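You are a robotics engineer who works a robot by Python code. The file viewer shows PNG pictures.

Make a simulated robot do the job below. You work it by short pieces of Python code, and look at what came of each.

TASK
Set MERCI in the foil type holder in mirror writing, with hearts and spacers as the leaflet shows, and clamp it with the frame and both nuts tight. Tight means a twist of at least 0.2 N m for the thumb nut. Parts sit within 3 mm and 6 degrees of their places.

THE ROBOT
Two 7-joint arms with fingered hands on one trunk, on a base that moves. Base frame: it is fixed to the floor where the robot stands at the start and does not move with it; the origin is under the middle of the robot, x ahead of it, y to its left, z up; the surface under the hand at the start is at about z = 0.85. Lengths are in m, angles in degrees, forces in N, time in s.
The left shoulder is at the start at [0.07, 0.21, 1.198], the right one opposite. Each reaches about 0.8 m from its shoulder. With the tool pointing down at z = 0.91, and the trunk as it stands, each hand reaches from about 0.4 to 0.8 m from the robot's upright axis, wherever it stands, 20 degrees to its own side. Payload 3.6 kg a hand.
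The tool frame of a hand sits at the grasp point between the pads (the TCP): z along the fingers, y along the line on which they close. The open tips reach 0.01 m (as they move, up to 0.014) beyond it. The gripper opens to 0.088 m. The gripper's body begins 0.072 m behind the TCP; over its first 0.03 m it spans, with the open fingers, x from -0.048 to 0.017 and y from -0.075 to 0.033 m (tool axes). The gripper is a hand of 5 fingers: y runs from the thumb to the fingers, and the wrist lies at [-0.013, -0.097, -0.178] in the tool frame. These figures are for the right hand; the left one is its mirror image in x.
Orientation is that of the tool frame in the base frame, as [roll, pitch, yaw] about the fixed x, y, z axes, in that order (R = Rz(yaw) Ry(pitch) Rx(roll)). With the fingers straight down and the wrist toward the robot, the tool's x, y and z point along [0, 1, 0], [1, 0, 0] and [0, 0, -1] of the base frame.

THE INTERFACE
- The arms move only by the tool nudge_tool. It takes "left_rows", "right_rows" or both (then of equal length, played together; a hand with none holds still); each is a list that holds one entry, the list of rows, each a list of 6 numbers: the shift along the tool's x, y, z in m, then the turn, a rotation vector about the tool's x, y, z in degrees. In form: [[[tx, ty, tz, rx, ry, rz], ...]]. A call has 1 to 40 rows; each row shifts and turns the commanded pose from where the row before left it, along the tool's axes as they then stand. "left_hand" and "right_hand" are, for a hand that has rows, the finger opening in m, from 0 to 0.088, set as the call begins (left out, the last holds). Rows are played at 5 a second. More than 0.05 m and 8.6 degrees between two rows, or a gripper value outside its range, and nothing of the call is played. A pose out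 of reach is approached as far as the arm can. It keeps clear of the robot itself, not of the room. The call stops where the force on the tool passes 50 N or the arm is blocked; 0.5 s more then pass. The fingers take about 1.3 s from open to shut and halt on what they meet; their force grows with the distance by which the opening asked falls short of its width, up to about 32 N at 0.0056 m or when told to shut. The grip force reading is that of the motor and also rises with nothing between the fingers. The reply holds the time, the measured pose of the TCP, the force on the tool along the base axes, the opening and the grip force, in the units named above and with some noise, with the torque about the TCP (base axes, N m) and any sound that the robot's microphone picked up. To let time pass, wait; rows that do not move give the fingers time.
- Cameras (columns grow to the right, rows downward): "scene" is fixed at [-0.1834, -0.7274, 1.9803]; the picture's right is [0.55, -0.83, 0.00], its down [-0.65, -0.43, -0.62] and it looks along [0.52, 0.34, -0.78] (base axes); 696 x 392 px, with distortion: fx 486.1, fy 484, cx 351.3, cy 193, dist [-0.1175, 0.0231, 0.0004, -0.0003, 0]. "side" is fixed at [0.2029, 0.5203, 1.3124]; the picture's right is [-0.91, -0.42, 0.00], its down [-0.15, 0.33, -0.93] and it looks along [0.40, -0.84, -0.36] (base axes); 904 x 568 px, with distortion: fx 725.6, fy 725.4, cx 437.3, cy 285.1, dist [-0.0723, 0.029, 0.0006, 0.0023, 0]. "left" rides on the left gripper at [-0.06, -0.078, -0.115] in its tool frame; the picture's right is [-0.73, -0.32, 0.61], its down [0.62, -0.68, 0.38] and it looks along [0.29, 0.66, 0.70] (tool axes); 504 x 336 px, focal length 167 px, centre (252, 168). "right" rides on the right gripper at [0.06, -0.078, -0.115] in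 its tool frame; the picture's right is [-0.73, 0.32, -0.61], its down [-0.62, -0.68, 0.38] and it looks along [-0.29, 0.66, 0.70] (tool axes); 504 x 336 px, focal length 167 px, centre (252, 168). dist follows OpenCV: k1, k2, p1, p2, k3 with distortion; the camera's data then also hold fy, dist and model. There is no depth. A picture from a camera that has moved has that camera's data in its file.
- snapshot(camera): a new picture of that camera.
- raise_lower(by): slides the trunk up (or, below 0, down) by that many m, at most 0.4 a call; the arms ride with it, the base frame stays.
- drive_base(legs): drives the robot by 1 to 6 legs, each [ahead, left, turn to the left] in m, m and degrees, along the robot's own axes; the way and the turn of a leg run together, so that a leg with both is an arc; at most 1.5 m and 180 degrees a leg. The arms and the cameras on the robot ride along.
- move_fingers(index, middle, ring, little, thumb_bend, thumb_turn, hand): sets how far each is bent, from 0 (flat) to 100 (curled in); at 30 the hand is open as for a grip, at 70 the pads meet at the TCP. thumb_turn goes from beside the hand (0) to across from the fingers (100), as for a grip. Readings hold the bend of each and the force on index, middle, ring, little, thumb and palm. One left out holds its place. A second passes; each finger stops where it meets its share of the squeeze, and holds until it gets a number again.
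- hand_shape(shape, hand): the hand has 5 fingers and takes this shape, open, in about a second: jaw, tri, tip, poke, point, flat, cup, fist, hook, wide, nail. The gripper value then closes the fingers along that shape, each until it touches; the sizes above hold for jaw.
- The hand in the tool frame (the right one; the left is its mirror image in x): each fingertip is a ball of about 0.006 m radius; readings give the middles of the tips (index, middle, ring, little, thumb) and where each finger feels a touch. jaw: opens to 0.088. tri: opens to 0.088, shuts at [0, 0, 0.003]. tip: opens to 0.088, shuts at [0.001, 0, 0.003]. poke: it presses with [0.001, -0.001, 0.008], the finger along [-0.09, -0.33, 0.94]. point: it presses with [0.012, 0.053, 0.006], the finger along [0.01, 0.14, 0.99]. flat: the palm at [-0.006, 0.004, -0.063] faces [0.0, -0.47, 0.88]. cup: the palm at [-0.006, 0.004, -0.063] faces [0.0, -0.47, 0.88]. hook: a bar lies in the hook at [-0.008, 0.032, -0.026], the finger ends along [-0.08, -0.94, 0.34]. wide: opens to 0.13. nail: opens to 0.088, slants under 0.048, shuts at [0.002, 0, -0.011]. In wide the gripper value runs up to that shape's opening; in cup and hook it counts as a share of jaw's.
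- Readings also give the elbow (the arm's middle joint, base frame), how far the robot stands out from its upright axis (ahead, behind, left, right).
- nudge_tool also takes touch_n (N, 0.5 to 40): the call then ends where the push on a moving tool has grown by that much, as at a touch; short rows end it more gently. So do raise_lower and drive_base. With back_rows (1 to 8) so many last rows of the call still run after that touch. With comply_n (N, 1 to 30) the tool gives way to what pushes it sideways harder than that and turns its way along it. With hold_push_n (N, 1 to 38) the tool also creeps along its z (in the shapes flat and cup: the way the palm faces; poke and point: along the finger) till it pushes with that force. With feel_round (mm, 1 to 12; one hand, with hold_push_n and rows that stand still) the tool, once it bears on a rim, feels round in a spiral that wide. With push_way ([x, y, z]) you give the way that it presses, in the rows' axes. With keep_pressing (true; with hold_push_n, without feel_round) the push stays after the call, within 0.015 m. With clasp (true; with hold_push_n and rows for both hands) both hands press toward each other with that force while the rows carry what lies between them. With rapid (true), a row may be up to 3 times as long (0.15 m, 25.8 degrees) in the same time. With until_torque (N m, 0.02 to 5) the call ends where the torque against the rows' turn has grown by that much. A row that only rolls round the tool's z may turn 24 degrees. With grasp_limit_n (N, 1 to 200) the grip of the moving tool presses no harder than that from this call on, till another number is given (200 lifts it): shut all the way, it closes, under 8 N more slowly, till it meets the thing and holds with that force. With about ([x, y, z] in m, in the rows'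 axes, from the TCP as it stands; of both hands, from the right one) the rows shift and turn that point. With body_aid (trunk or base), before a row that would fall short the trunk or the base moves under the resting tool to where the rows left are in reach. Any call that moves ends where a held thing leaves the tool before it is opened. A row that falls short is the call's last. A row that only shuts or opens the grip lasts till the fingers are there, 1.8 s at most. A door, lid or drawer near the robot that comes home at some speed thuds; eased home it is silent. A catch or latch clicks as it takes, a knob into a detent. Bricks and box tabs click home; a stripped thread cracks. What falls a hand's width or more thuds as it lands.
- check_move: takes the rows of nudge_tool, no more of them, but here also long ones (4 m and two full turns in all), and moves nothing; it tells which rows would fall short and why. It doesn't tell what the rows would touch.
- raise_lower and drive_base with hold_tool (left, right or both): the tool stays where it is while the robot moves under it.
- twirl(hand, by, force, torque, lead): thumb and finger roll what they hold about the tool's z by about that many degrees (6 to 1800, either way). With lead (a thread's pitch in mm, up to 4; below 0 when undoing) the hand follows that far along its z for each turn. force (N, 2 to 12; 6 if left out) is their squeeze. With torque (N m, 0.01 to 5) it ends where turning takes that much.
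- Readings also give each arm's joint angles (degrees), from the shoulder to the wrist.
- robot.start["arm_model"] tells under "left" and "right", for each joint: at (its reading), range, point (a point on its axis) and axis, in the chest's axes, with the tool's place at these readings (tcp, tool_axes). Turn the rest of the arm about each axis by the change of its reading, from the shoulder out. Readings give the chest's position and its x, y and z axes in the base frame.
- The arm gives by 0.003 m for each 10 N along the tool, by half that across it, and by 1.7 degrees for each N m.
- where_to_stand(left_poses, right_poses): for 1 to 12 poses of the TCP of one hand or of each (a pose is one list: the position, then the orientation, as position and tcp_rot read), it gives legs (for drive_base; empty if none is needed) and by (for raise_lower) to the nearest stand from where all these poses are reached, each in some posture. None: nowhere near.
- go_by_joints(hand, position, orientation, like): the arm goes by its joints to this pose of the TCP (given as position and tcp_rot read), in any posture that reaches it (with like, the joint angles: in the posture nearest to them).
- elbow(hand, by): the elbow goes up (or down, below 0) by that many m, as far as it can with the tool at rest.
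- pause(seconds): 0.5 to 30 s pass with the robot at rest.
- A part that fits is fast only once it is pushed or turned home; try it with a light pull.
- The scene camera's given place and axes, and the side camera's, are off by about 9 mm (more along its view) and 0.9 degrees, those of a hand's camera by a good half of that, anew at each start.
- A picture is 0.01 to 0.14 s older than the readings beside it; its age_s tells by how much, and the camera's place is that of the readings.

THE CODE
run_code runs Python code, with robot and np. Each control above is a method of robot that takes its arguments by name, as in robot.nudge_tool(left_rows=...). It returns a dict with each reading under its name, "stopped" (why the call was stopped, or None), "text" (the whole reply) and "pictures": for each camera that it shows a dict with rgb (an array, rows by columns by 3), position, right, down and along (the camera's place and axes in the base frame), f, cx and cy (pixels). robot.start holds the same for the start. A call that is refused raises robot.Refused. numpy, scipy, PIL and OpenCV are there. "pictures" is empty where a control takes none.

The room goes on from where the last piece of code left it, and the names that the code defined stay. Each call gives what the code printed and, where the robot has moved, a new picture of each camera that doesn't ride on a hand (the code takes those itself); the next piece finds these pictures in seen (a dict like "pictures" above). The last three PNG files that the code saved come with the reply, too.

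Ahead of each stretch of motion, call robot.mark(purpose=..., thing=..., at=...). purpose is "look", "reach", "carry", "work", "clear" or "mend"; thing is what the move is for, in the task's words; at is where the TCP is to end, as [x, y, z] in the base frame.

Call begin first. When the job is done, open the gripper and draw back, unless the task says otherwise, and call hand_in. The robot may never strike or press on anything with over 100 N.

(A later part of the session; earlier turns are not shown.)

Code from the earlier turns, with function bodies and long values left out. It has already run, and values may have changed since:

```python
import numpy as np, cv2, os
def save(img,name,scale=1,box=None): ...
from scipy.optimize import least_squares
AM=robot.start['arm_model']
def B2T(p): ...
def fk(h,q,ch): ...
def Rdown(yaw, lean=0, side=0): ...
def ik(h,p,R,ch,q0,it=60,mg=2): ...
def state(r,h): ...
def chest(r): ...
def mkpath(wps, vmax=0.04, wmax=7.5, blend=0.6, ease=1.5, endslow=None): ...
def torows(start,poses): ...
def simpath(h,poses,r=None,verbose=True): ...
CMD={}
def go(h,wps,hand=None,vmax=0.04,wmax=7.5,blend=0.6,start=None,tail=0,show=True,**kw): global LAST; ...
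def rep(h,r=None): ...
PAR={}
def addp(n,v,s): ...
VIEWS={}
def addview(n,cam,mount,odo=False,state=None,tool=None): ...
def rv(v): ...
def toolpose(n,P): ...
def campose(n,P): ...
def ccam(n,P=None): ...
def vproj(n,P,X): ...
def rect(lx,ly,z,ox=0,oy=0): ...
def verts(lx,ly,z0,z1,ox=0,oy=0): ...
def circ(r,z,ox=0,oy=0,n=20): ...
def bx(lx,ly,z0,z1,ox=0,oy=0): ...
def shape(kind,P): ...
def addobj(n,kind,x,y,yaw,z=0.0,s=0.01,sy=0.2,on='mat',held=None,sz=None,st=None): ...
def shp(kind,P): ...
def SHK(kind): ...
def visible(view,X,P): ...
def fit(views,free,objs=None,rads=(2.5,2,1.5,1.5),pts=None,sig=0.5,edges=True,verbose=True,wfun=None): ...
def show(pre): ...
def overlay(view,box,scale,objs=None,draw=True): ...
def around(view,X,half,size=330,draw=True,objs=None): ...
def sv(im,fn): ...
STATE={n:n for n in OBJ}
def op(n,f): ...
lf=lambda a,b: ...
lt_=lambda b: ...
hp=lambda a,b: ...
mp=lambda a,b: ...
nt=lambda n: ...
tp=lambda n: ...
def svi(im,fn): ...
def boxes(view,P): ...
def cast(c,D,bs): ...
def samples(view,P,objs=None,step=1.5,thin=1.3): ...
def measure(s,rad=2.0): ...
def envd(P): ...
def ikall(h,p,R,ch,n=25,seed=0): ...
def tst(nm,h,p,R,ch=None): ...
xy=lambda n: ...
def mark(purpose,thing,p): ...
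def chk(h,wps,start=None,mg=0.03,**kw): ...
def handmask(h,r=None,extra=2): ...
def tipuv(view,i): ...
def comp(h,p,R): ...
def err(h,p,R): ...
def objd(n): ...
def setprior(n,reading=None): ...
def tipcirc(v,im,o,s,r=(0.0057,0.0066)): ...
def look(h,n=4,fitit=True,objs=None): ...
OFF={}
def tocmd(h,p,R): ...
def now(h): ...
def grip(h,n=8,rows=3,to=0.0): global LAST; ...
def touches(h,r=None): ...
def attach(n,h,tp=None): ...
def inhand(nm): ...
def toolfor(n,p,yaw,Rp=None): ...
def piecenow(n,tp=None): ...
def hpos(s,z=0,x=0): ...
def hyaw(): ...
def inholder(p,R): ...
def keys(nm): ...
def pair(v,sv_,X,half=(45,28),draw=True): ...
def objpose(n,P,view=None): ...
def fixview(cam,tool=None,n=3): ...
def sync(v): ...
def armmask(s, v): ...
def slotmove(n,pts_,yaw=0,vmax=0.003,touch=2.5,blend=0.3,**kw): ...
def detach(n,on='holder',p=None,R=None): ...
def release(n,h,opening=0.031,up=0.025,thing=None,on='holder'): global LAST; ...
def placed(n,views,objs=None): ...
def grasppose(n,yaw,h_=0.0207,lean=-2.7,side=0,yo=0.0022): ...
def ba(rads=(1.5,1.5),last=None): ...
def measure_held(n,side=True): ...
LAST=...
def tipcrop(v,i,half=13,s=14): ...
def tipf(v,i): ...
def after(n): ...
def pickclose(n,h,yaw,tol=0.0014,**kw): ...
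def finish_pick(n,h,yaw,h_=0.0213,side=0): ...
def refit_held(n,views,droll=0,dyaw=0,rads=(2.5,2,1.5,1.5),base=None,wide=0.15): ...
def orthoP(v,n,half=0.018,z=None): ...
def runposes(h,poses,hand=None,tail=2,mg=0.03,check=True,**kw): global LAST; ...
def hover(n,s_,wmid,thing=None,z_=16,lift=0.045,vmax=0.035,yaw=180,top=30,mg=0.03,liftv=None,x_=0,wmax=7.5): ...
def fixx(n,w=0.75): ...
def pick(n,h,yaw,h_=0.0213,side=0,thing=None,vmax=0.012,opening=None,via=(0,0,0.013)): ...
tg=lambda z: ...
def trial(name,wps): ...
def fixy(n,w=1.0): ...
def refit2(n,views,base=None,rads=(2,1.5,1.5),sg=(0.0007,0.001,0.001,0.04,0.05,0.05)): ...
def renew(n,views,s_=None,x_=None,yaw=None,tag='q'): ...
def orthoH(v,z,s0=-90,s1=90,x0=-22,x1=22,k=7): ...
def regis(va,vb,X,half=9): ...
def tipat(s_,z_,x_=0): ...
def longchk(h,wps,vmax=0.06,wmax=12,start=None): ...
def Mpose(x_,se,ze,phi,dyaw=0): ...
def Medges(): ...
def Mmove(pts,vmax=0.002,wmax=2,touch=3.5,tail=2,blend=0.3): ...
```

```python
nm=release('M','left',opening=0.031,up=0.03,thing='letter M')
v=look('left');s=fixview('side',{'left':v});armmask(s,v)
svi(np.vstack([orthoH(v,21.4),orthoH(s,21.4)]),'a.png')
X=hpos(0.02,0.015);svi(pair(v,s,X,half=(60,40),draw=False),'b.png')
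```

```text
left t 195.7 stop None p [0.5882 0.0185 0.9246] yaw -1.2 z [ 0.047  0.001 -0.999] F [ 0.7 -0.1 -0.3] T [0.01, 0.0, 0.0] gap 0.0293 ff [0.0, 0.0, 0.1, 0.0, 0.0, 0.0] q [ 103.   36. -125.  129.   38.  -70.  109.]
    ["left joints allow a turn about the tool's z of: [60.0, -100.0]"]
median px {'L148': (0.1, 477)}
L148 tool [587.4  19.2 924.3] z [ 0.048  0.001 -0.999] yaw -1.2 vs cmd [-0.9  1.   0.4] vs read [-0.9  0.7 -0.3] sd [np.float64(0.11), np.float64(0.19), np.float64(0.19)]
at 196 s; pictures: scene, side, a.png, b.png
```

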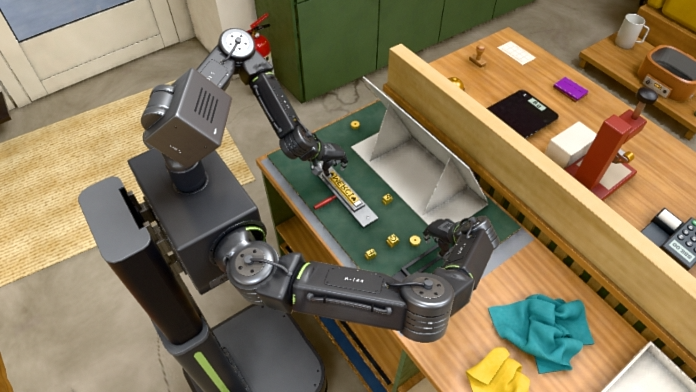

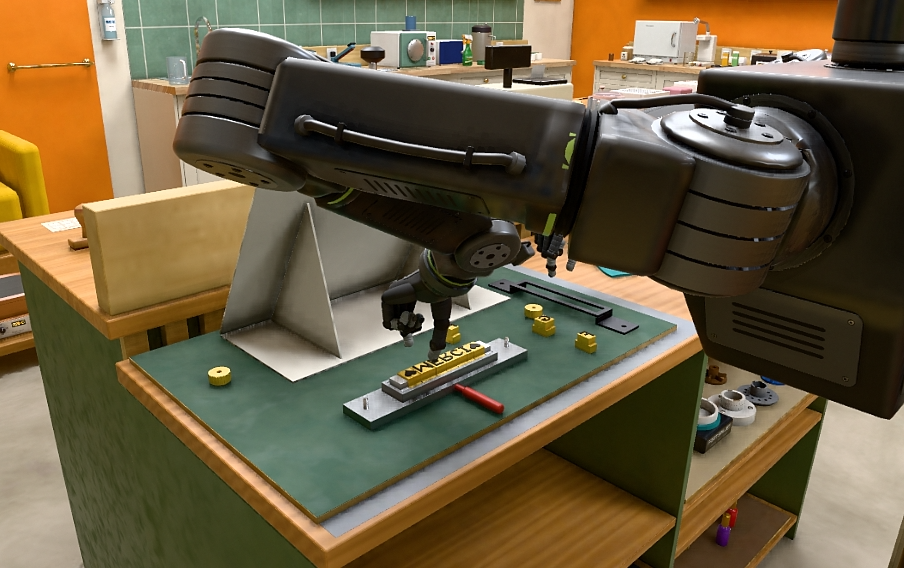

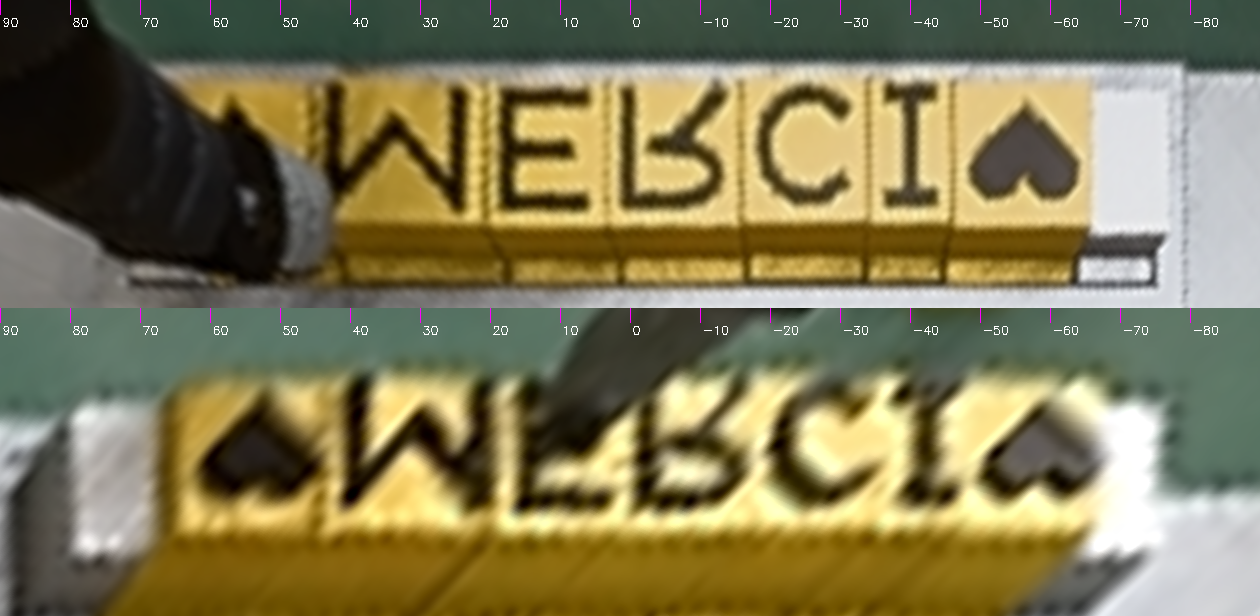

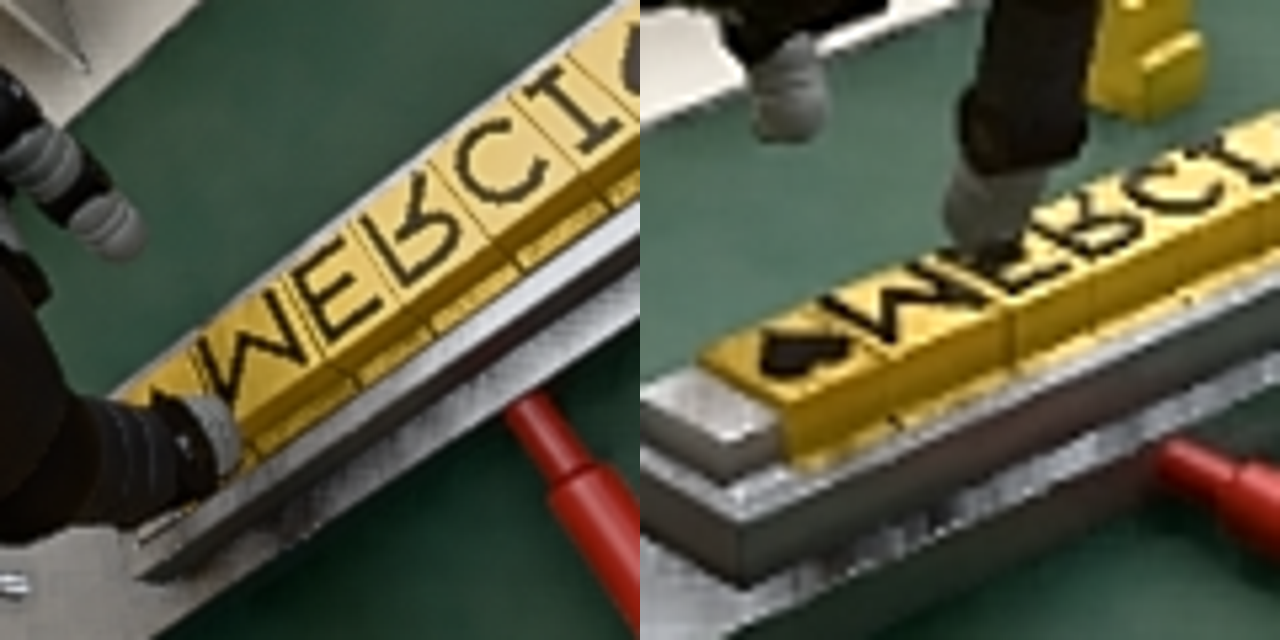

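```python
placed('M',[v,s])
def near_views(X,mounts=('left','right'),n=6):
    out=[]
    for k,V in VIEWS.items():
        if V['mount'] not in mounts or 'mask' not in V: continue
        c,Rc=campose(k,PAR);u=vproj(k,PAR,np.array([X]))[0];d=np.linalg.norm(c-X)
        if (X-c)@Rc[:,2]>0 and 12<u[0]<492 and 12<u[1]<324 and not V['mask'][int(u[1])-6:int(u[1])+7,int(u[0])-6:int(u[0])+7].any(): out.append((round(d,3),k))
    return sorted(out)[:n]
print(VIEWS[v]['mask'].mean())
ims=[]
for sg in (1,-1):
    X=hpos(sg*0.119,0.007);nv=near_views(X,n=12);print(nv)
    ims.append(np.hstack([cv2.resize(around(k,X,14,size=300),(300,300)) for d,k in nv[::3]]))
svi(np.vstack(ims),'a.png')
print([e for e in shape('holder',PAR)[0]][-4:]);print(shape('holder',PAR)[1])
```

```text
median px {'L148': (0.03, 8), 'S149': (0.3, 17)}
M x 0.7 s 33.1 z 0.0 yaw 179.0 up [0. 0.] sd 2.0
0.2223639455782313
[(np.float64(0.195), 'R71'), (np.float64(0.204), 'R69'), (np.float64(0.212), 'R75'), (np.float64(0.217), 'L128'), (np.float64(0.22), 'L130'), (np.float64(0.231), 'R46'), (np.float64(0.233), 'L123'), (np.float64(0.233), 'R44'), (np.float64(0.235), 'R42'), (np.float64(0.238), 'R40'), (np.float64(0.246), 'R49'), (np.float64(0.246), 'R56')]
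[(np.float64(0.169), 'L136'), (np.float64(0.169), 'L138'), (np.float64(0.173), 'L123'), (np.float64(0.173), 'L130'), (np.float64(0.175), 'L96'), (np.float64(0.176), 'L11'), (np.float64(0.177), 'L128'), (np.float64(0.182), 'L132'), (np.float64(0.182), 'L145'), (np.float64(0.184), 'L121'), (np.float64(0.184), 'L94'), (np.float64(0.186), 'R66')]
[((np.float64(0.014677225576394521), np.float64(0.07819785739597271), np.float64(0.012342382179058028)), (np.float64(-0.014677225576394521), np.float64(0.07819785739597271), np.float64(0.012342382179058028))), ((np.float64(-0.014677225576394521), np.float64(0.07819785739597271), np.float64(0.012342382179058028)), (np.float64(-0.014677225576394521), np.float64(-0.07819785739597271), np.float64(0.012342382179058028))), ((np.float64(-0.014677225576394521), np.float64(-0.07819785739597271), np.float64(0.012342382179058028)), (np.float64(0.014677225576394521), np.float64(-0.07819785739597271), np.float64(0.012342382179058028))), ((np.float64(0.014677225576394521), np.float64(-0.07819785739597271), np.float64(0.012342382179058028)), (np.float64(0.014677225576394521), np.float64(0.07819785739597271), np.float64(0.012342382179058028)))]
[((0, 0, np.float64(0.006171191089529014)), (np.float64(0.02612071086638045), np.float64(0.13582058820692225), np.float64(0.006171191089529014))), ((np.float64(0.016937808273017278), 0, np.float64(0.018253095697495957)), (np.float64(0.0022605826966227566), np.float64(0.08269277482493038), np.float64(0.0059107135184379295))), ((np.float64(-0.016937808273017278), 0, np.float64(0.018253095697495957)), (np.float64(0.0022605826966227566), np.float64(0.08269277482493038), np.float64(0.0059107135184379295))), ((0, np.float64(0.08044531611045155), np.float64(0.018253095697495957)), (np.float64(0.019198390969640034),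 np.float64(0.002247458714478838), np.float64(0.0059107135184379295))), ((0, np.float64(-0.08044531611045155), np.float64(0.018253095697495957)), (np.float64(0.019198390969640034), np.float64(0.002247458714478838), np.float64(0.0059107135184379295)))]
at 196 s; pictures: a.png
```

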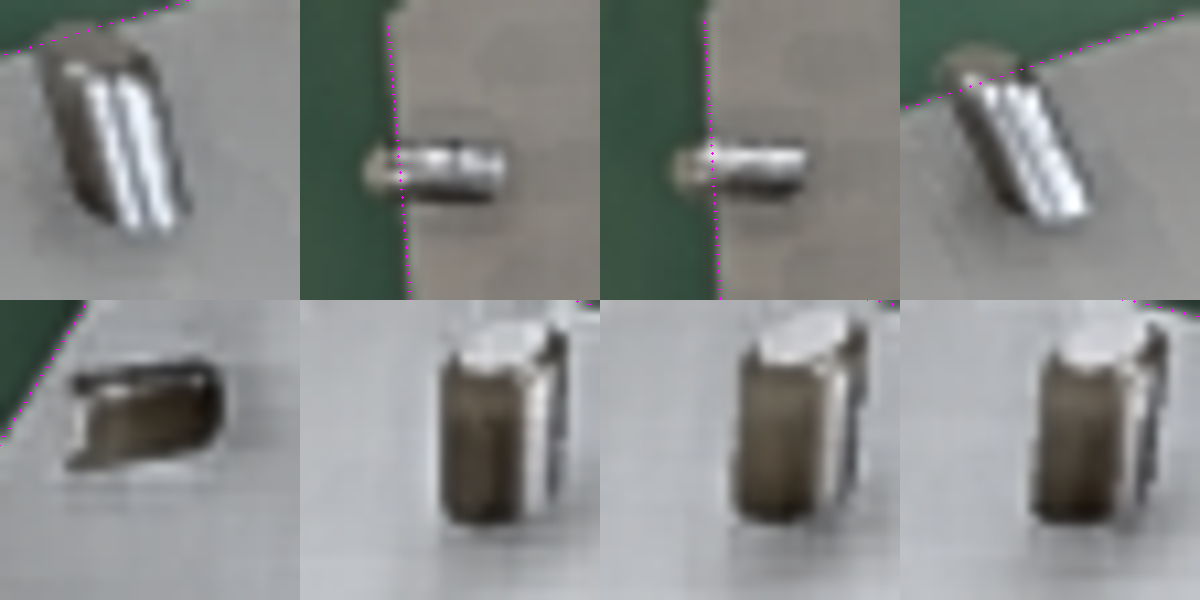

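```python
def crop(k,X,half,size=300):
    u=vproj(k,PAR,np.array([X]))[0];o=np.round(u).astype(int)-half;sc=size/(2*half)
    g=(np.arange(size)+0.5)/sc-0.5;U,V=np.meshgrid(o[0]+g,o[1]+g)
    im=cv2.remap(VIEWS[k]['cam']['rgb'],U.astype(np.float32),V.astype(np.float32),cv2.INTER_CUBIC)
    return im,o,sc
def dots(im,o,sc,k,P,col=(255,0,255)):
    for u in (vproj(k,PAR,np.array(P))-o)*sc: cv2.circle(im,(int(u[0]),int(u[1])),1,col,-1)
def ring(c,r,n=20,R=np.eye(3)): return [c+R@np.array([r*np.cos(a),r*np.sin(a),0]) for a in np.linspace(0,2*np.pi,n,endpoint=False)]
def studs(sL,sR,H,r,xo=0):
    rows=[]
    for s_,vs_ in ((sL,['R71','R49','L128','L111','S135']),(sR,['L136','L123','R66','L111','S135'])):
        ims=[]
        for k in vs_:
            im,o,sc=crop(k,hpos(s_/1000,0.007),12,256)
            dots(im,o,sc,k,ring(hpos(s_/1000,0,xo/1000),r/1000));dots(im,o,sc,k,ring(hpos(s_/1000,H/1000,xo/1000),r/1000),(0,255,255));ims.append(im)
        rows.append(np.hstack(ims))
    svi(np.vstack(rows),'a.png')
studs(119,-119,14,3.5)
```

```text
at 196 s; pictures: a.png
```

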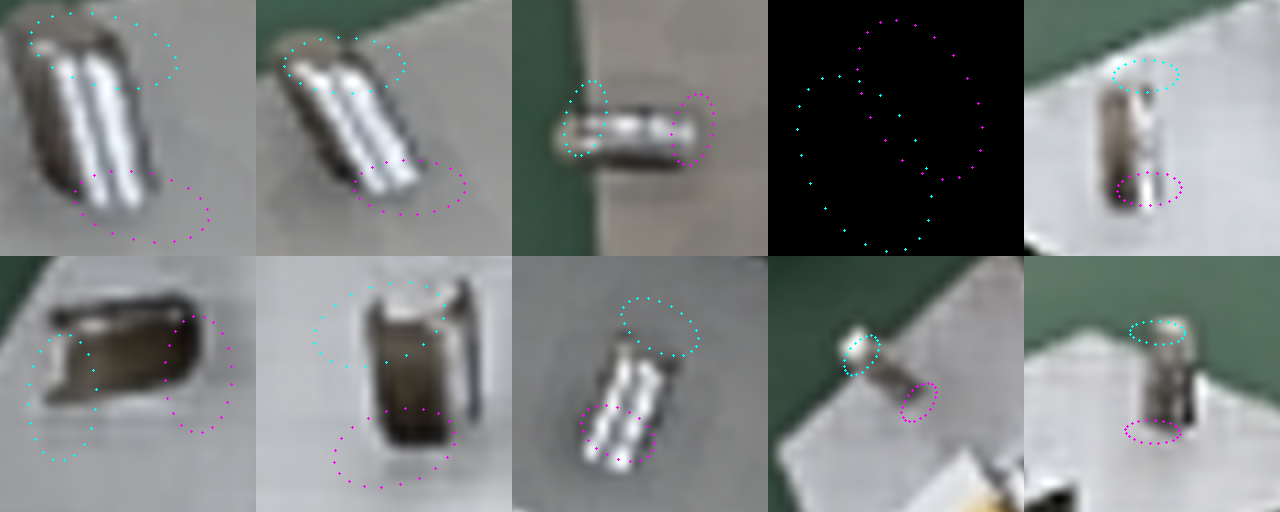

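```python
studs(121,-121,13.5,3.0)
# frame holes from earlier views
pf,Rf=objpose('frame',PAR);print(pf,objd('frame'));show('frame');show('f.')
ims=[]
for sg in (1,-1):
    X=pf+Rf@np.array([0,sg*0.121,0.0028]);nv=near_views(X,n=8);print(nv)
    row=[]
    for k in [k for d,k in nv[::2]]+['S135']:
        im,o,sc=crop(k,X,12,256);dots(im,o,sc,k,ring(X,0.004));row.append(im)
    while len(row)<5: row.append(row[-1]*0)
    ims.append(np.hstack(row))
svi(np.vstack(ims),'b.png')
```

```text
[ 0.64636053 -0.33646572  0.8604303 ] 89.93696942414842
{'frame.x': (646.4, 0.22), 'frame.y': (-336.5, 0.19), 'frame.a': (89.94, 0.04)}
{'f.W': (38.8, 0.09), 'f.L': (270.6, 0.3), 'f.t': (2.9, 0.13), 'f.Lb': (175.1, 0.38), 'f.T': (15.6, 0.08), 'f.tb': (3.0, 1.0), 'f.Wi': (22.6, 0.14), 'f.Li': (158.0, 0.4), 'f.r': (3.5, 1.0), 'f.pitch': (238.0, 4.0)}
[(np.float64(0.172), 'R37'), (np.float64(0.172), 'R39'), (np.float64(0.2), 'R87'), (np.float64(0.204), 'R36'), (np.float64(0.394), 'R0'), (np.float64(0.406), 'R1'), (np.float64(0.447), 'L108'), (np.float64(0.449), 'L106')]
[(np.float64(0.147), 'R55'), (np.float64(0.176), 'R51'), (np.float64(0.263), 'R87'), (np.float64(0.37), 'R37'), (np.float64(0.37), 'R39'), (np.float64(0.385), 'R36'), (np.float64(0.402), 'L96'), (np.float64(0.409), 'L94')]
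at 196 s; pictures: a.png, b.png
```

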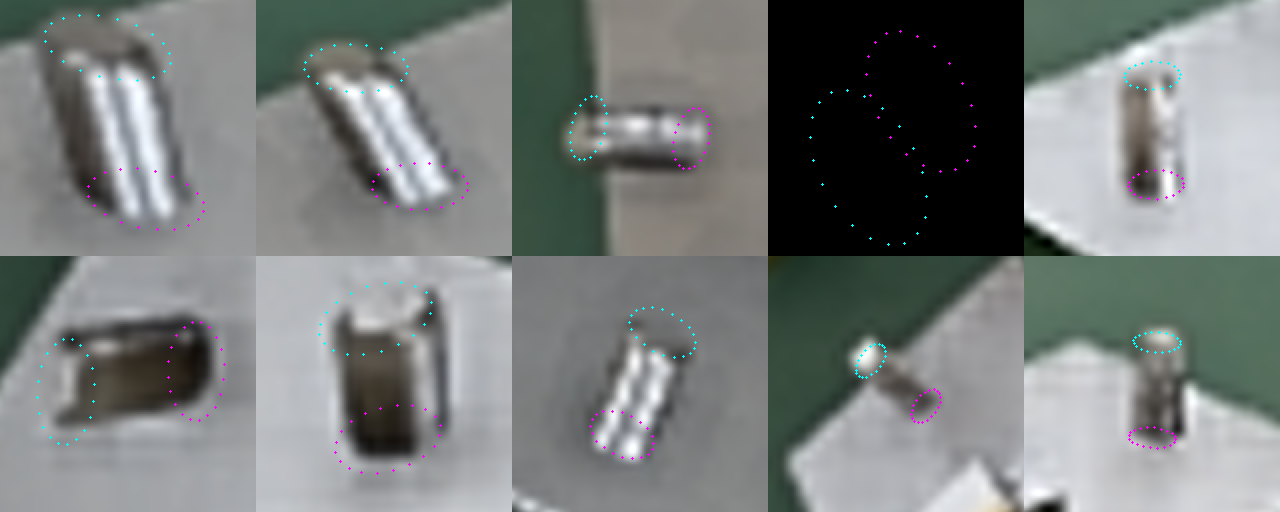

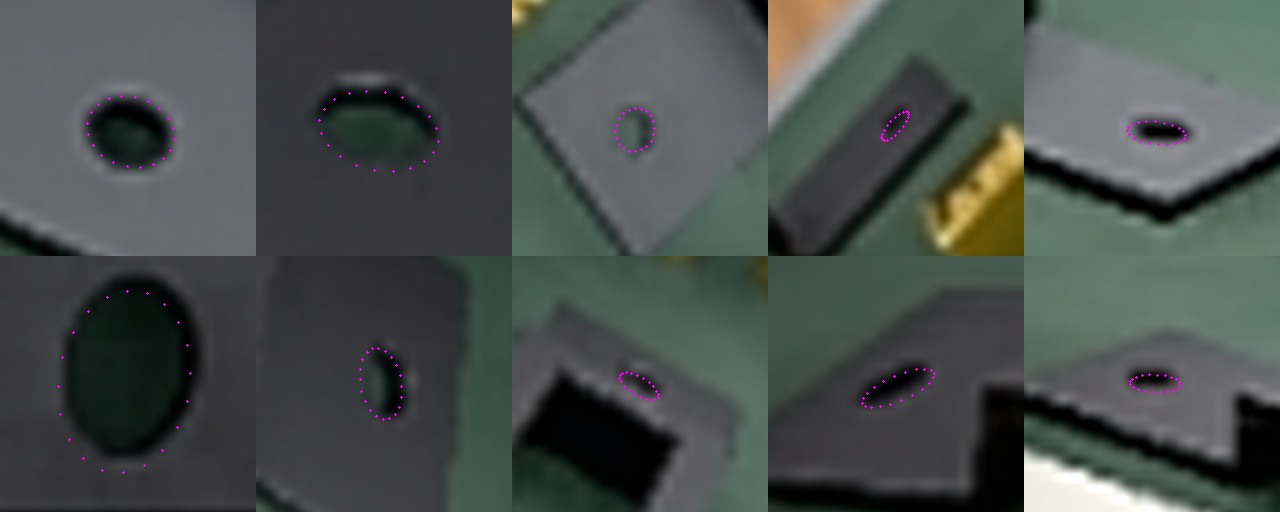

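```python
SP=0.1213
for k in ('h.pitch','f.pitch'): addp(k,2*SP,0.001)
addp('f.r',0.004,0.0003)
print(CMD['right'][0],np.round(LAST['right_joint angles']))
zf=PAR['z0']+0.0141+0.003
gF=(np.array([0.6464,-0.3365,zf]),Rdown(90))
pH=hpos(0,0.0171)
def tryR(name,via,fin=0):
    print(name)
    wps=[gF,(gF[0]+[0,0,0.05],gF[1])]+via+[(pH+[0,0,0.04],Rdown(fin)),(pH,Rdown(fin))]
    qs=longchk('right',wps,0.04,8);print(qs[::3].round(0)[:,[2,4,5,6]].T)
tryR('direct',[(np.array([0.6,-0.17,0.94]),Rdown(45))])
tryR('via1',[(np.array([0.55,-0.10,0.94]),Rdown(85))])
tryR('via2',[(np.array([0.53,-0.07,0.94]),Rdown(85))])
tryR('via3',[(np.array([0.56,-0.17,0.94]),Rdown(88)),(np.array([0.55,-0.07,0.94]),Rdown(70))])
CH=chest(LAST)
for y in (20,0,-20,-40,-60):
    tst(f'nutL {y}','left',np.array([0.78,0.188,0.872]),Rdown(y));tst(f'studL {y}','left',hpos(SP,0.015),Rdown(y))
```

```text
[ 0.64790077 -0.33665137  0.92539911] [  98.   54. -121.   82.  -38.   56.   93.]
direct
min clear 0.08 at 4 of 15 max err 0.0904 q end [ 120.  -19. -144.  106.   63.  -44.  139.]
    15 right hand would fall short: row 7, 8, 9, 10, 11, 12, 13, 14 (row 7: joint 3, 7 at its end (1 is at the shoulder); short by 0.012 m and 3.0 degrees; the last pose is in reach with the trunk moved by 0.1 m; with body_aid the robot looks for a place from which the rows are in reach)
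[[-122. -128. -147. -147. -143.]
 [ -38.  -45.  -68.  -39.   57.]
 [  54.   41.   12.    6.  -40.]
 [  91.  115.  172.  172.  134.]]
via1
min clear 0.086 at 4 of 21 max err 0.0755 q end [ 124.  -23. -147.  106.   64.  -39.  143.]
    21 right hand would fall short: row 11, 12, 13, 14, 15, 16, 17, 18, 19, 20, 21 (row 11: joint 3, 7 at its end (1 is at the shoulder); short by 0.004 m and 4.0 degrees; the last pose is in reach with the trunk moved by 0.1 m; with body_aid the robot looks for a place from which the rows are in reach)
[[-122. -125. -131. -144. -147. -147. -147.]
 [ -38.  -43.  -51.  -55.  -43.  -20.   60.]
 [  54.   48.   29.    5.    1.   -3.  -31.]
 [  91.  106.  129.  158.  172.  172.  142.]]
via2
min clear 0.088 at 4 of 22 max err 0.0004 q end [ 124.  -23. -147.  106.   64.  -39.  143.]
    22 right hand would fall short: row 18, 19, 20, 21, 22 (row 18: the arm would meet the other arm; short by 0.003 m and 3.0 degrees; the last pose is in reach with the trunk moved by 0.1 m; with body_aid the robot looks for a place from which the rows are in reach)
[[-122. -125. -131. -140. -147. -146. -146. -147.]
 [ -38.  -43.  -52.  -56.    7.   25.   50.   64.]
 [  54.   48.   29.    8.  -13.  -26.  -31.  -39.]
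 [  91.  105.  129.  155.  122.  133.  142.  143.]]
via3
min clear 0.093 at 3 of 20 max err 0.0746 q end [ 124.  -23. -147.  106.   64.  -39.  143.]
    20 right hand would fall short: row 10, 11, 12, 13, 14, 15, 16, 17, 18, 19, 20 (row 10: joint 3, 7 at its end (1 is at the shoulder); short by 0.024 m and 5.0 degrees; the last pose is in reach with the trunk moved by 0.1 m; with body_aid the robot looks for a place from which the rows are in reach)
[[-122. -125. -132. -147. -147. -147. -145.]
 [ -38.  -44.  -52.  -55.  -32.   39.   71.]
 [  54.   48.   30.   -1.   -0.  -29.  -35.]
 [  91.  105.  129.  172.  172.  141.  139.]]
nutL 20 left ('margin 28 clear 0.051', array([  84.,   40., -108.,   77.,   51.,  -53.,   78.]), array([0.45, 0.31, 1.16]))
studL 20 left ('margin 4 clear 0.122', array([  96.,   46., -125.,  127.,   37.,  -77.,  117.]), array([0.44, 0.33, 1.2 ]))
nutL 0 left ('margin 32 clear 0.057', array([  88.,   43., -115.,   77.,   62.,  -37.,   55.]), array([0.45, 0.32, 1.17]))
studL 0 left ('margin 15 clear 0.112', array([  86.,   57., -113.,  128.,   32.,  -66.,   90.]), array([0.39, 0.37, 1.17]))
nutL -20 left ('margin 31 clear 0.049', array([ 58.,  43., -63.,  71.,  65., -50.,   4.]), array([0.42, 0.32, 1.08]))
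studL -20 left ('margin 18 clear 0.108', array([  87.,   62., -114.,  126.,   37.,  -49.,   67.]), array([0.37, 0.39, 1.17]))
nutL -40 left ('margin 43 clear 0.047', array([  81.,   43., -104.,   61.,  116.,  -36.,  -36.]), array([0.44, 0.32, 1.15]))
studL -40 left ('margin 23 clear 0.111', array([ 41.,  62., -58., 121.,  56., -54.,  16.]), array([0.32, 0.39, 1.08]))
nutL -60 left ('margin 25 clear 0.051', array([ 74.,  36., -88.,  44., 121., -56., -67.]), array([0.46, 0.29, 1.12]))
studL -60 left ('margin 30 clear 0.107', array([ 48.,  62., -64., 114.,  78., -51., -16.]), array([0.33, 0.39, 1.09]))
at 196 s; pictures: scene, side
```

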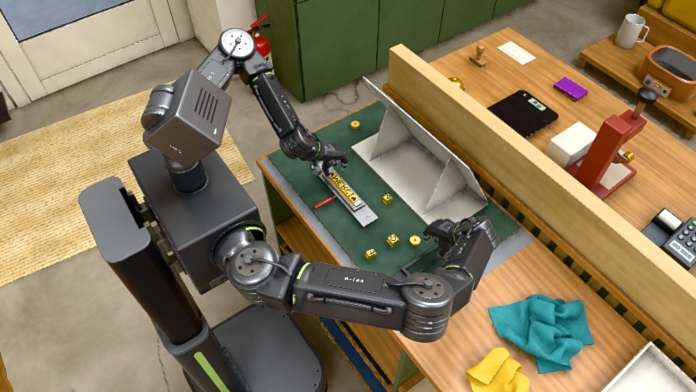

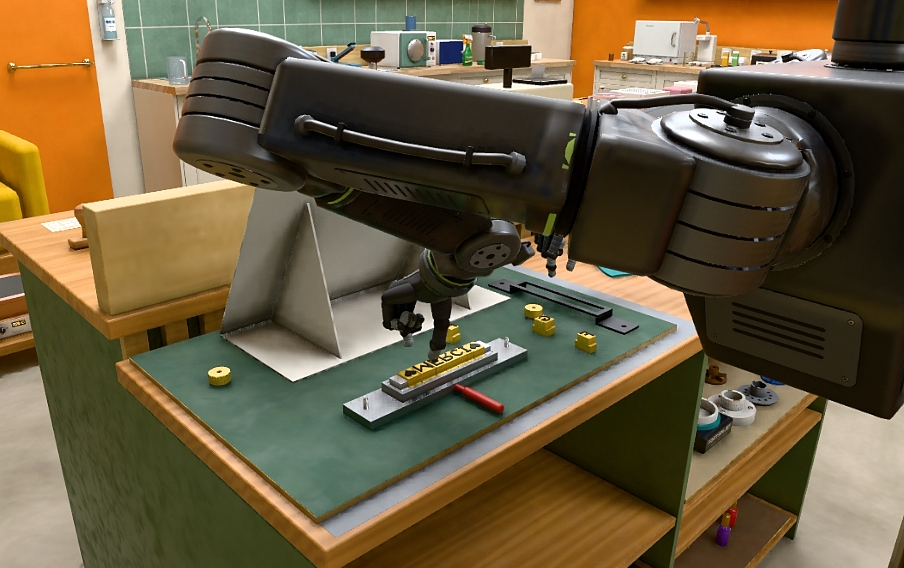

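```python
for sd in (0,10,20,-10):
    for ln in (0,-10,10):
        tst(f'holder side {sd} lean {ln}','right',pH,Rdown(0,ln,sd))
tst('left pick','left',gF[0],Rdown(-90))
for k in [k for k in VIEWS if k[0]=='R'][-14:]:
    pt,Rt=toolpose(k,PAR);print(k,(pt*1000).round(0),Rt[:,2].round(2),round(np.degrees(np.arctan2(Rt[1,1],Rt[0,1]))))
```

```text
holder side 0 lean 0 right ('margin 13 clear 0.108', array([ 101.,    0., -125.,  106.,   53.,  -68.,  121.]), array([ 0.51, -0.27,  1.24]))
holder side 0 lean -10 right ('margin 9 clear 0.115', array([ 104.,   -6., -131.,  109.,   45.,  -72.,  135.]), array([ 0.5 , -0.24,  1.25]))
holder side 0 lean 10 right ('margin 18 clear 0.102', array([ 100.,    3., -122.,  101.,   65.,  -63.,  109.]), array([ 0.51, -0.28,  1.23]))
holder side 10 lean 0 right ('margin 15 clear 0.110', array([  96.,    9., -121.,  110.,   42.,  -66.,  125.]), array([ 0.51, -0.31,  1.21]))
holder side 10 lean -10 right ('margin 9 clear 0.117', array([  98.,    4., -127.,  113.,   32.,  -72.,  138.]), array([ 0.51, -0.29,  1.22]))
holder side 10 lean 10 right ('margin 21 clear 0.104', array([  95.,   11., -118.,  105.,   56.,  -60.,  113.]), array([ 0.51, -0.32,  1.21]))
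holder side 20 lean 0 right ('margin 18 clear 0.113', array([  87.,   18., -114.,  113.,   31.,  -63.,  125.]), array([ 0.5 , -0.36,  1.17]))
holder side 20 lean -10 right ('margin 10 clear 0.120', array([  88.,   14., -121.,  116.,   19.,  -71.,  136.]), array([ 0.51, -0.34,  1.17]))
holder side 20 lean 10 right ('margin 25 clear 0.106', array([  88.,   19., -112.,  109.,   46.,  -56.,  115.]), array([ 0.5 , -0.36,  1.18]))
holder side -10 lean 0 right ('margin 12 clear 0.105', array([ 106.,   -9., -129.,  100.,   64.,  -69.,  117.]), array([ 0.5 , -0.22,  1.26]))
holder side -10 lean -10 right ('margin 8 clear 0.112', array([ 108.,  -14., -133.,  104.,   56.,  -73.,  129.]), array([ 0.49, -0.2 ,  1.26]))
holder side -10 lean 10 right ('margin 14 clear 0.100', array([ 103.,   -5., -125.,   95.,   73.,  -67.,  103.]), array([ 0.5 , -0.24,  1.25]))
left pick left none
R63 [588. -75. 921.] [ 0.06  0.52 -0.85] -3
R65 [ 656. -204.  913.] [-0.12  0.08 -0.99] 76
R66 [ 658. -203.  882.] [-0.13  0.08 -0.99] 76
R68 [ 658. -203.  882.] [-0.13  0.08 -0.99] 76
R69 [585. -51. 910.] [ 0.05  0.14 -0.99] 0
R71 [586. -57. 896.] [ 0.05  0.12 -0.99] -1
R75 [586. -59. 920.] [ 0.05  0.12 -0.99] -1
R77 [ 856. -378.  913.] [ 0.37  0.45 -0.81] -37
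R78 [ 859. -367.  882.] [ 0.38  0.44 -0.81] -38
R80 [ 859. -367.  881.] [ 0.38  0.44 -0.81] -38
R81 [ 511. -165.  889.] [-0.52  0.27 -0.81] 65
R83 [ 514. -165.  881.] [-0.52  0.27 -0.81] 65
R85 [ 514. -166.  906.] [-0.52  0.27 -0.81] 65
R87 [ 647. -336.  922.] [ 0.    0.04 -1.  ] 90
at 196 s; pictures: none, as the robot has not moved
```

```python
CH=chest(LAST);q0=np.array(LAST['right_joint angles'])
A_=(gF[0]+[0,0,0.055],Rdown(90));B_=(pH+[0,0,0.045],Rdown(0))
qa,_=ik('right',*A_,CH,q0);qb,_=ik('right',*B_,CH,[101,0,-125,106,53,-68,121]);print(qa.round(0),qb.round(0))
def opt_path(qa,qb,N=14,wt=1.0):
    Q0=np.linspace(qa,qb,N+2)[1:-1];rg=np.array(AM['right']['range'])
    def res(x):
        Q=np.vstack([qa,x.reshape(N,7),qb]);r=[np.diff(Q,axis=0).ravel()/10,np.diff(Q,2,axis=0).ravel()/3]
        P=[];Y=[]
        for q in Q:
            p,R,pts=fk('right',q,CH);P.append(p);Y.append(np.degrees(np.arctan2(R[1,1],R[0,1])))
            r.append(np.degrees(R[:2,2])*wt);r.append([(p[2]-0.938)*300]);r.append(np.maximum(0,np.maximum(rg[:,0]+14-q,q-rg[:,1]+14)))
        r+=[np.diff(P,axis=0).ravel()/0.012,np.diff(P,2,axis=0).ravel()/0.004,np.diff(Y)/6,np.diff(Y,2)/2]
        return np.concatenate(r)
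    x=least_squares(res,Q0.ravel(),max_nfev=40).x
    return np.vstack([qa,x.reshape(N,7),qb])
Q=opt_path(qa,qb)
WP=[]
for q in Q:
    p,R,pts=fk('right',q,CH);WP.append((p,R));print(p.round(3),round(np.degrees(np.arctan2(R[1,1],R[0,1]))),R[:,2].round(2),q.round(0))
qs=longchk('right',[gF]+WP+[(pH,Rdown(0))],0.04,7);print(qs[::2].round(0)[:,[1,2,4,5,6]].T)
```

```text
[ 101.   54. -122.   83.  -40.   57.   96.] [ 107.    2. -121.  109.   59.  -69.  118.]
[ 0.647 -0.337  0.933] 90 [ 0. -0. -1.] [ 101.   54. -122.   83.  -40.   57.   96.]
[ 0.628 -0.288  0.936] 95 [-0.  0. -1.] [ 103.   51. -124.   90.  -40.   54.   98.]
[ 0.609 -0.239  0.938] 101 [-0.  0. -1.] [ 105.   46. -126.   95.  -40.   50.  100.]
[ 0.59  -0.192  0.938] 105 [-0. -0. -1.] [ 106.   40. -127.   99.  -39.   46.  102.]
[ 0.571 -0.147  0.938] 108 [-0. -0. -1.] [ 108.   34. -129.  102.  -37.   41.  104.]
[ 0.552 -0.104  0.938] 110 [-0. -0. -1.] [ 109.   27. -130.  104.  -34.   36.  106.]
[ 0.534 -0.064  0.938] 110 [-0. -0. -1.] [ 111.   19. -132.  105.  -30.   30.  107.]
[ 0.518 -0.03   0.939] 108 [-0.    0.01 -1.  ] [ 114.   12. -134.  107.  -23.   23.  108.]
[ 0.506 -0.001  0.939] 102 [-0.01  0.02 -1.  ] [ 117.    6. -136.  109.  -12.   14.  107.]
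[0.499 0.018 0.939] 92 [-0.    0.03 -1.  ] [ 120.    2. -137.  112.    2.    4.  105.]
[0.499 0.028 0.939] 79 [ 0.01  0.03 -1.  ] [ 121.   -1. -136.  115.   17.   -8.  103.]
[0.507 0.029 0.938] 65 [ 0.01  0.02 -1.  ] [ 121.   -2. -134.  117.   31.  -21.  102.]
[0.522 0.023 0.938] 49 [ 0.  0. -1.] [ 119.   -2. -132.  118.   41.  -33.  104.]
[0.542 0.012 0.938] 33 [-0. -0. -1.] [ 116.   -0. -128.  116.   49.  -45.  108.]
[ 0.564 -0.002  0.937] 17 [-0. -0. -1.] [ 112.    1. -125.  114.   54.  -57.  113.]
[ 0.586 -0.017  0.935] 0 [ 0.  0. -1.] [ 107.    2. -121.  109.   59.  -69.  118.]
min clear 0.064 at 4 of 28 max err 0.0003 q end [ 124.  -23. -147.  106.   64.  -39.  143.]
    28 right hand would fall short: row 14, 15, 16, 17, 18, 19, 20, 22, 23, 24, 25, 26, 27, 28 (row 14: the arm would meet the other arm; short by 0.005 m and 4.0 degrees; the last pose is in reach with the trunk moved by 0.1 m; with body_aid the robot looks for a place from which the rows are in reach)
[[  52.   53.   48.   40.   31.   19.    7.   -6.  -16.  -22.  -23.  -23.
   -23.  -23.]
 [-122. -123. -123. -123. -122. -124. -132. -141. -145. -147. -146. -145.
  -145. -145.]
 [ -38.  -40.  -42.  -44.  -46.  -47.  -47.  -38.  -24.   -9.   16.   39.
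    58.   71.]
 [  54.   56.   52.   46.   40.   30.    9.   -8.  -17.  -20.  -22.  -25.
   -29.  -35.]
 [  91.   96.  101.  107.  114.  126.  148.  161.  169.  172.  160.  149.
   142.  139.]]
at 196 s; pictures: scene, side
```

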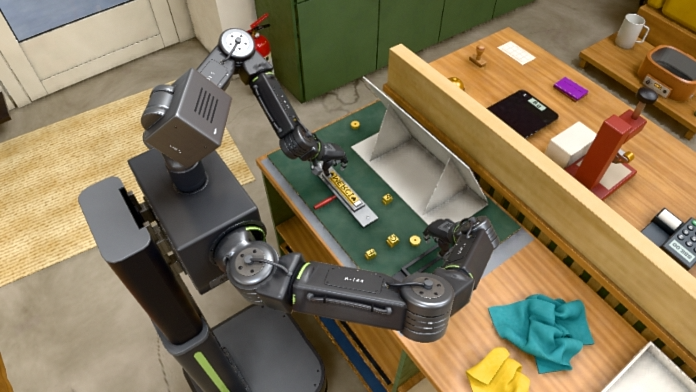

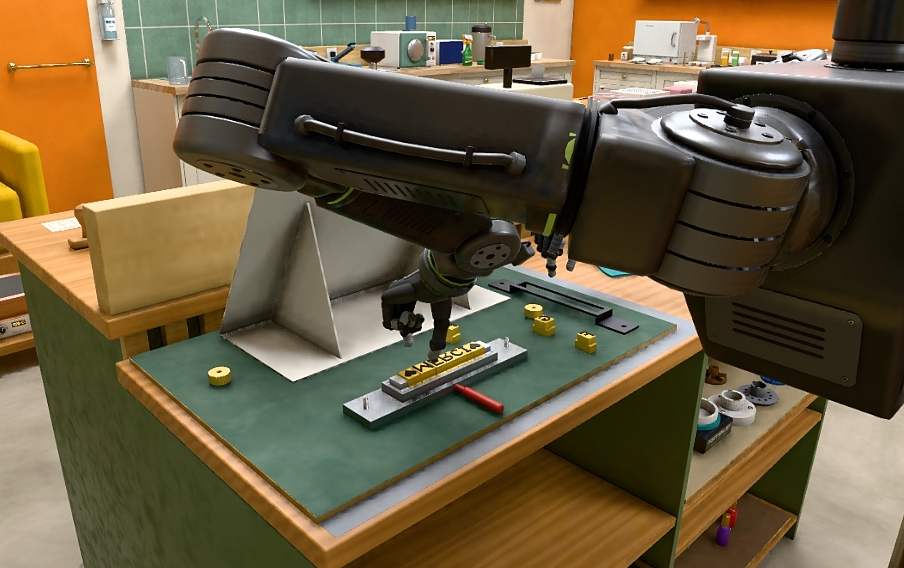

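```python
mark('reach','frame',gF[0])
LAST=robot.hand_shape(shape='tri',hand='right');rep('right');print(np.array(LAST['right_fingertips']))
v=look('right');save(VIEWS[v]['cam']['rgb'],'a.png',2)
```

```text
right t 196.6 stop None p [ 0.6468 -0.337   0.9227] yaw 89.8 z [ 0.     0.044 -0.999] F [0.6 0.6 0.5] T [0.01, -0.01, -0.02] gap 0.0822 ff [0.0, 0.1, 0.0, 0.1, 0.1, 0.0] q [  98.   54. -121.   82.  -38.   56.   93.]
[[ 0.0069  0.0488  0.0031]
 [-0.0075  0.0457  0.0039]
 [-0.0212 -0.006  -0.0465]
 [-0.0311 -0.007  -0.0526]
 [-0.0006 -0.0504  0.0008]]
median px {'R150': (0.15, 589)}
R150 tool [ 647.3 -336.3  922.2] z [-0.     0.044 -0.999] yaw 89.8 vs cmd [-0.6  0.4 -3.2] vs read [ 0.5  0.7 -0.5] sd [np.float64(0.16), np.float64(0.1), np.float64(0.18)]
at 197 s; pictures: scene, side, a.png
```

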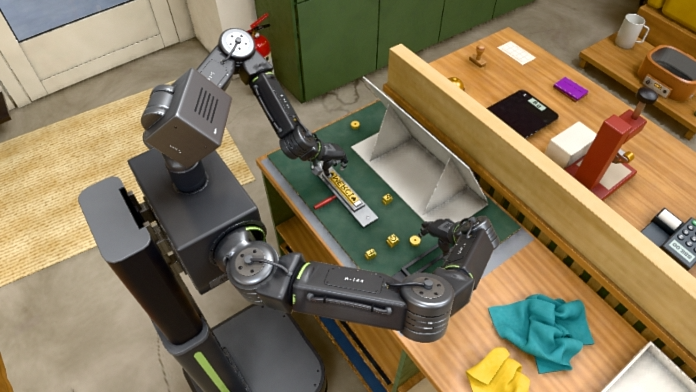

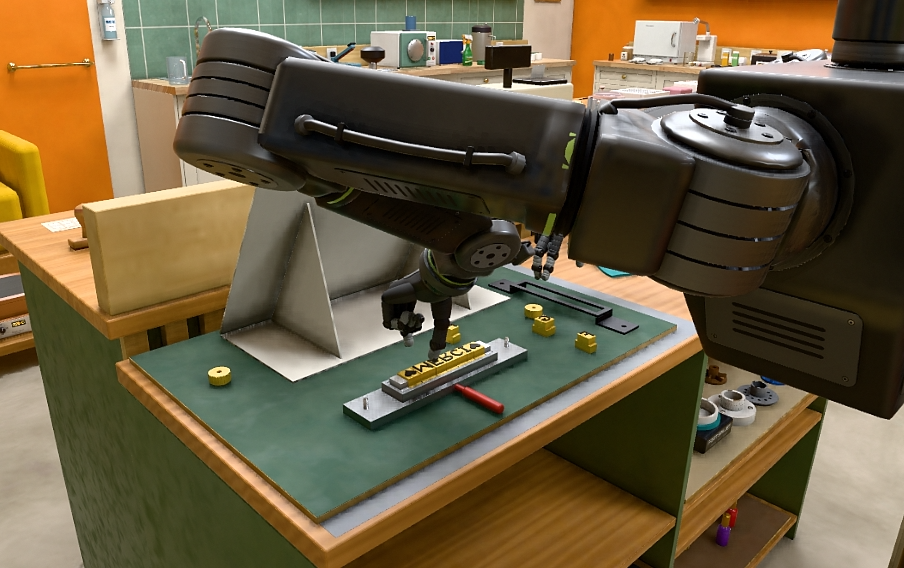

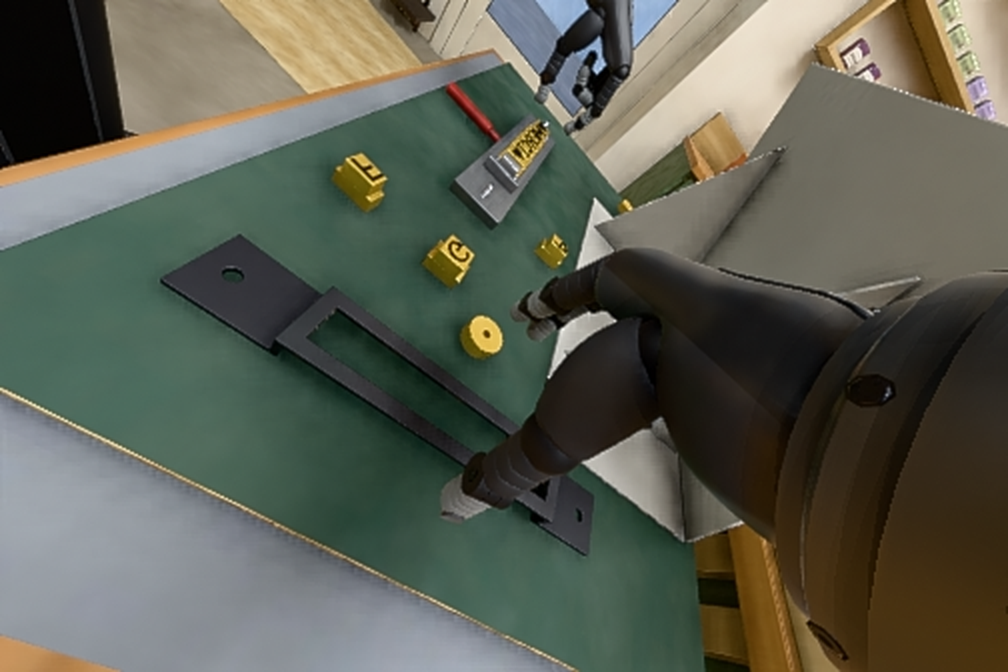

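```python
def both(pl,pr,lh=None,rh=None,tail=2,mg=0.03,**kw):
    global LAST
    n=max(len(pl),len(pr));pl=pl+[pl[-1]]*(n-len(pl)+tail);pr=pr+[pr[-1]]*(n-len(pr)+tail)
    a={'left_rows':[torows(CMD['left'],pl)],'right_rows':[torows(CMD['right'],pr)]}
    c1=simpath('left',pl)[1].min();c2=simpath('right',pr)[1].min();c=robot.check_move(**a)
    if 'every row is in reach' not in c['text'] or min(c1,c2)<mg: print('NOT RUN',c['text']);return None
    if lh is not None: a['left_hand']=lh
    if rh is not None: a['right_hand']=rh
    LAST=robot.nudge_tool(**a,**kw)
    for h,p in (('left',pl),('right',pr)):
        CMD[h]=p[-1] if LAST['stopped'] is None else state(LAST,h);rep(h)
    return LAST
def framegrasp():
    pf,Rf=objpose('frame',PAR);R=Rdown(objd('frame'),-2.0,0)
    return pf+[0,0,0.0141]-R@np.array([0,-0.0012,0.0028]),R
gp,gR=framegrasp()
pt,Rt,(pc,Rc)=OFF['right'];OFF['right']=(pc+(pt-pc)*[0.7,0.7,0.2],Rt,(pc,Rc))
pr=mkpath([CMD['right'],tocmd('right',gp+[0,0,0.015],gR),tocmd('right',gp,gR)],0.007,3,0.6)
pn,_=objpose('nutL',PAR);yN=-30
pl=mkpath([CMD['left'],(np.array([0.67,0.135,0.93]),Rdown(-15,-1.3)),(pn+[0,0,0.042],Rdown(yN))],0.033,7,0.6)
mark('reach','frame',gp)
r=both(pl,pr,lh=0.041,rh=0.052)
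v=look('right');vl=look('left');ba();show('frame');show('nutL');gp,gR=framegrasp()
print(np.array(LAST['right_fingertips']));pt,Rt=now('right');pf,Rf=objpose('frame',PAR)
for i in (0,1,4): print('tip in frame',(Rf.T@(pt+Rt@np.array(LAST['right_fingertips'][i])-pf)*1000).round(1))
save(VIEWS[v]['cam']['rgb'],'a.png',2);save(VIEWS[vl]['cam']['rgb'],'b.png',2)
```

```text
min clear 0.038 at 9 of 12 max err 0.0004 q end [  96.   42. -125.   69.  117.  -27.  -16.]
min clear 0.096 at 8 of 12 max err 0.0001 q end [  92.   52. -121.   78.  -37.   53.   89.]
left t 199.2 stop None p [0.7804 0.1901 0.9047] yaw -30.0 z [-0.003 -0.006 -1.   ] F [-0.7 -0.4 -0.2] T [-0.01, 0.03, -0.03] gap 0.0381 ff [0.0, 0.0, 0.0, 0.1, 0.1, 0.0] q [  91.   46. -113.   70.  107.  -32.  -13.]
    ["left joints allow a turn about the tool's z of: [40.0, 0.0]", "right joints allow a turn about the tool's z of: [40.0, -50.0]"]
right t 199.2 stop None p [ 0.6456 -0.3352  0.8746] yaw 89.8 z [ 0.002  0.031 -1.   ] F [ 0.9  0.5 -0.3] T [-0.02, 0.01, 0.03] gap 0.0529 ff [0.1, 0.0, 0.0, 0.0, 0.0, 0.1] q [  92.   52. -121.   80.  -37.   53.   89.]
    ["left joints allow a turn about the tool's z of: [40.0, 0.0]", "right joints allow a turn about the tool's z of: [40.0, -50.0]"]
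median px {'R151': (0.16, 606)}
R151 tool [ 646.1 -333.8  874.3] z [ 0.001  0.033 -0.999] yaw 89.8 vs cmd [-0.7  1.9 -3.7] vs read [ 0.5  1.4 -0.3] sd [np.float64(0.15), np.float64(0.08), np.float64(0.16)]
median px {'L152': (0.11, 145)}
L152 tool [779.9 189.7 903.7] z [-0.003 -0.006 -1.   ] yaw -30.0 vs cmd [-0.5  1.6  1.3] vs read [-0.5 -0.4 -1. ] sd [np.float64(0.19), np.float64(0.12), np.float64(0.25)]
{'frame.x': (646.3, 0.2), 'frame.y': (-336.6, 0.17), 'frame.a': (89.91, 0.04)}
{'nutL.x': (780.3, 0.21), 'nutL.y': (188.3, 0.21), 'nutL.a': (-0.0, 0.01)}
[[ 0.0075  0.0312  0.0039]
 [-0.0084  0.0312  0.0041]
 [-0.0212 -0.006  -0.0465]
 [-0.0304 -0.0069 -0.0514]
 [ 0.0008 -0.0328  0.0026]]
tip in frame [33.9  7.7 11.3]
tip in frame [33.8 -8.2 11.1]
tip in frame [-30.2   1.2  10.5]
at 199 s; pictures: scene, side, a.png, b.png
```

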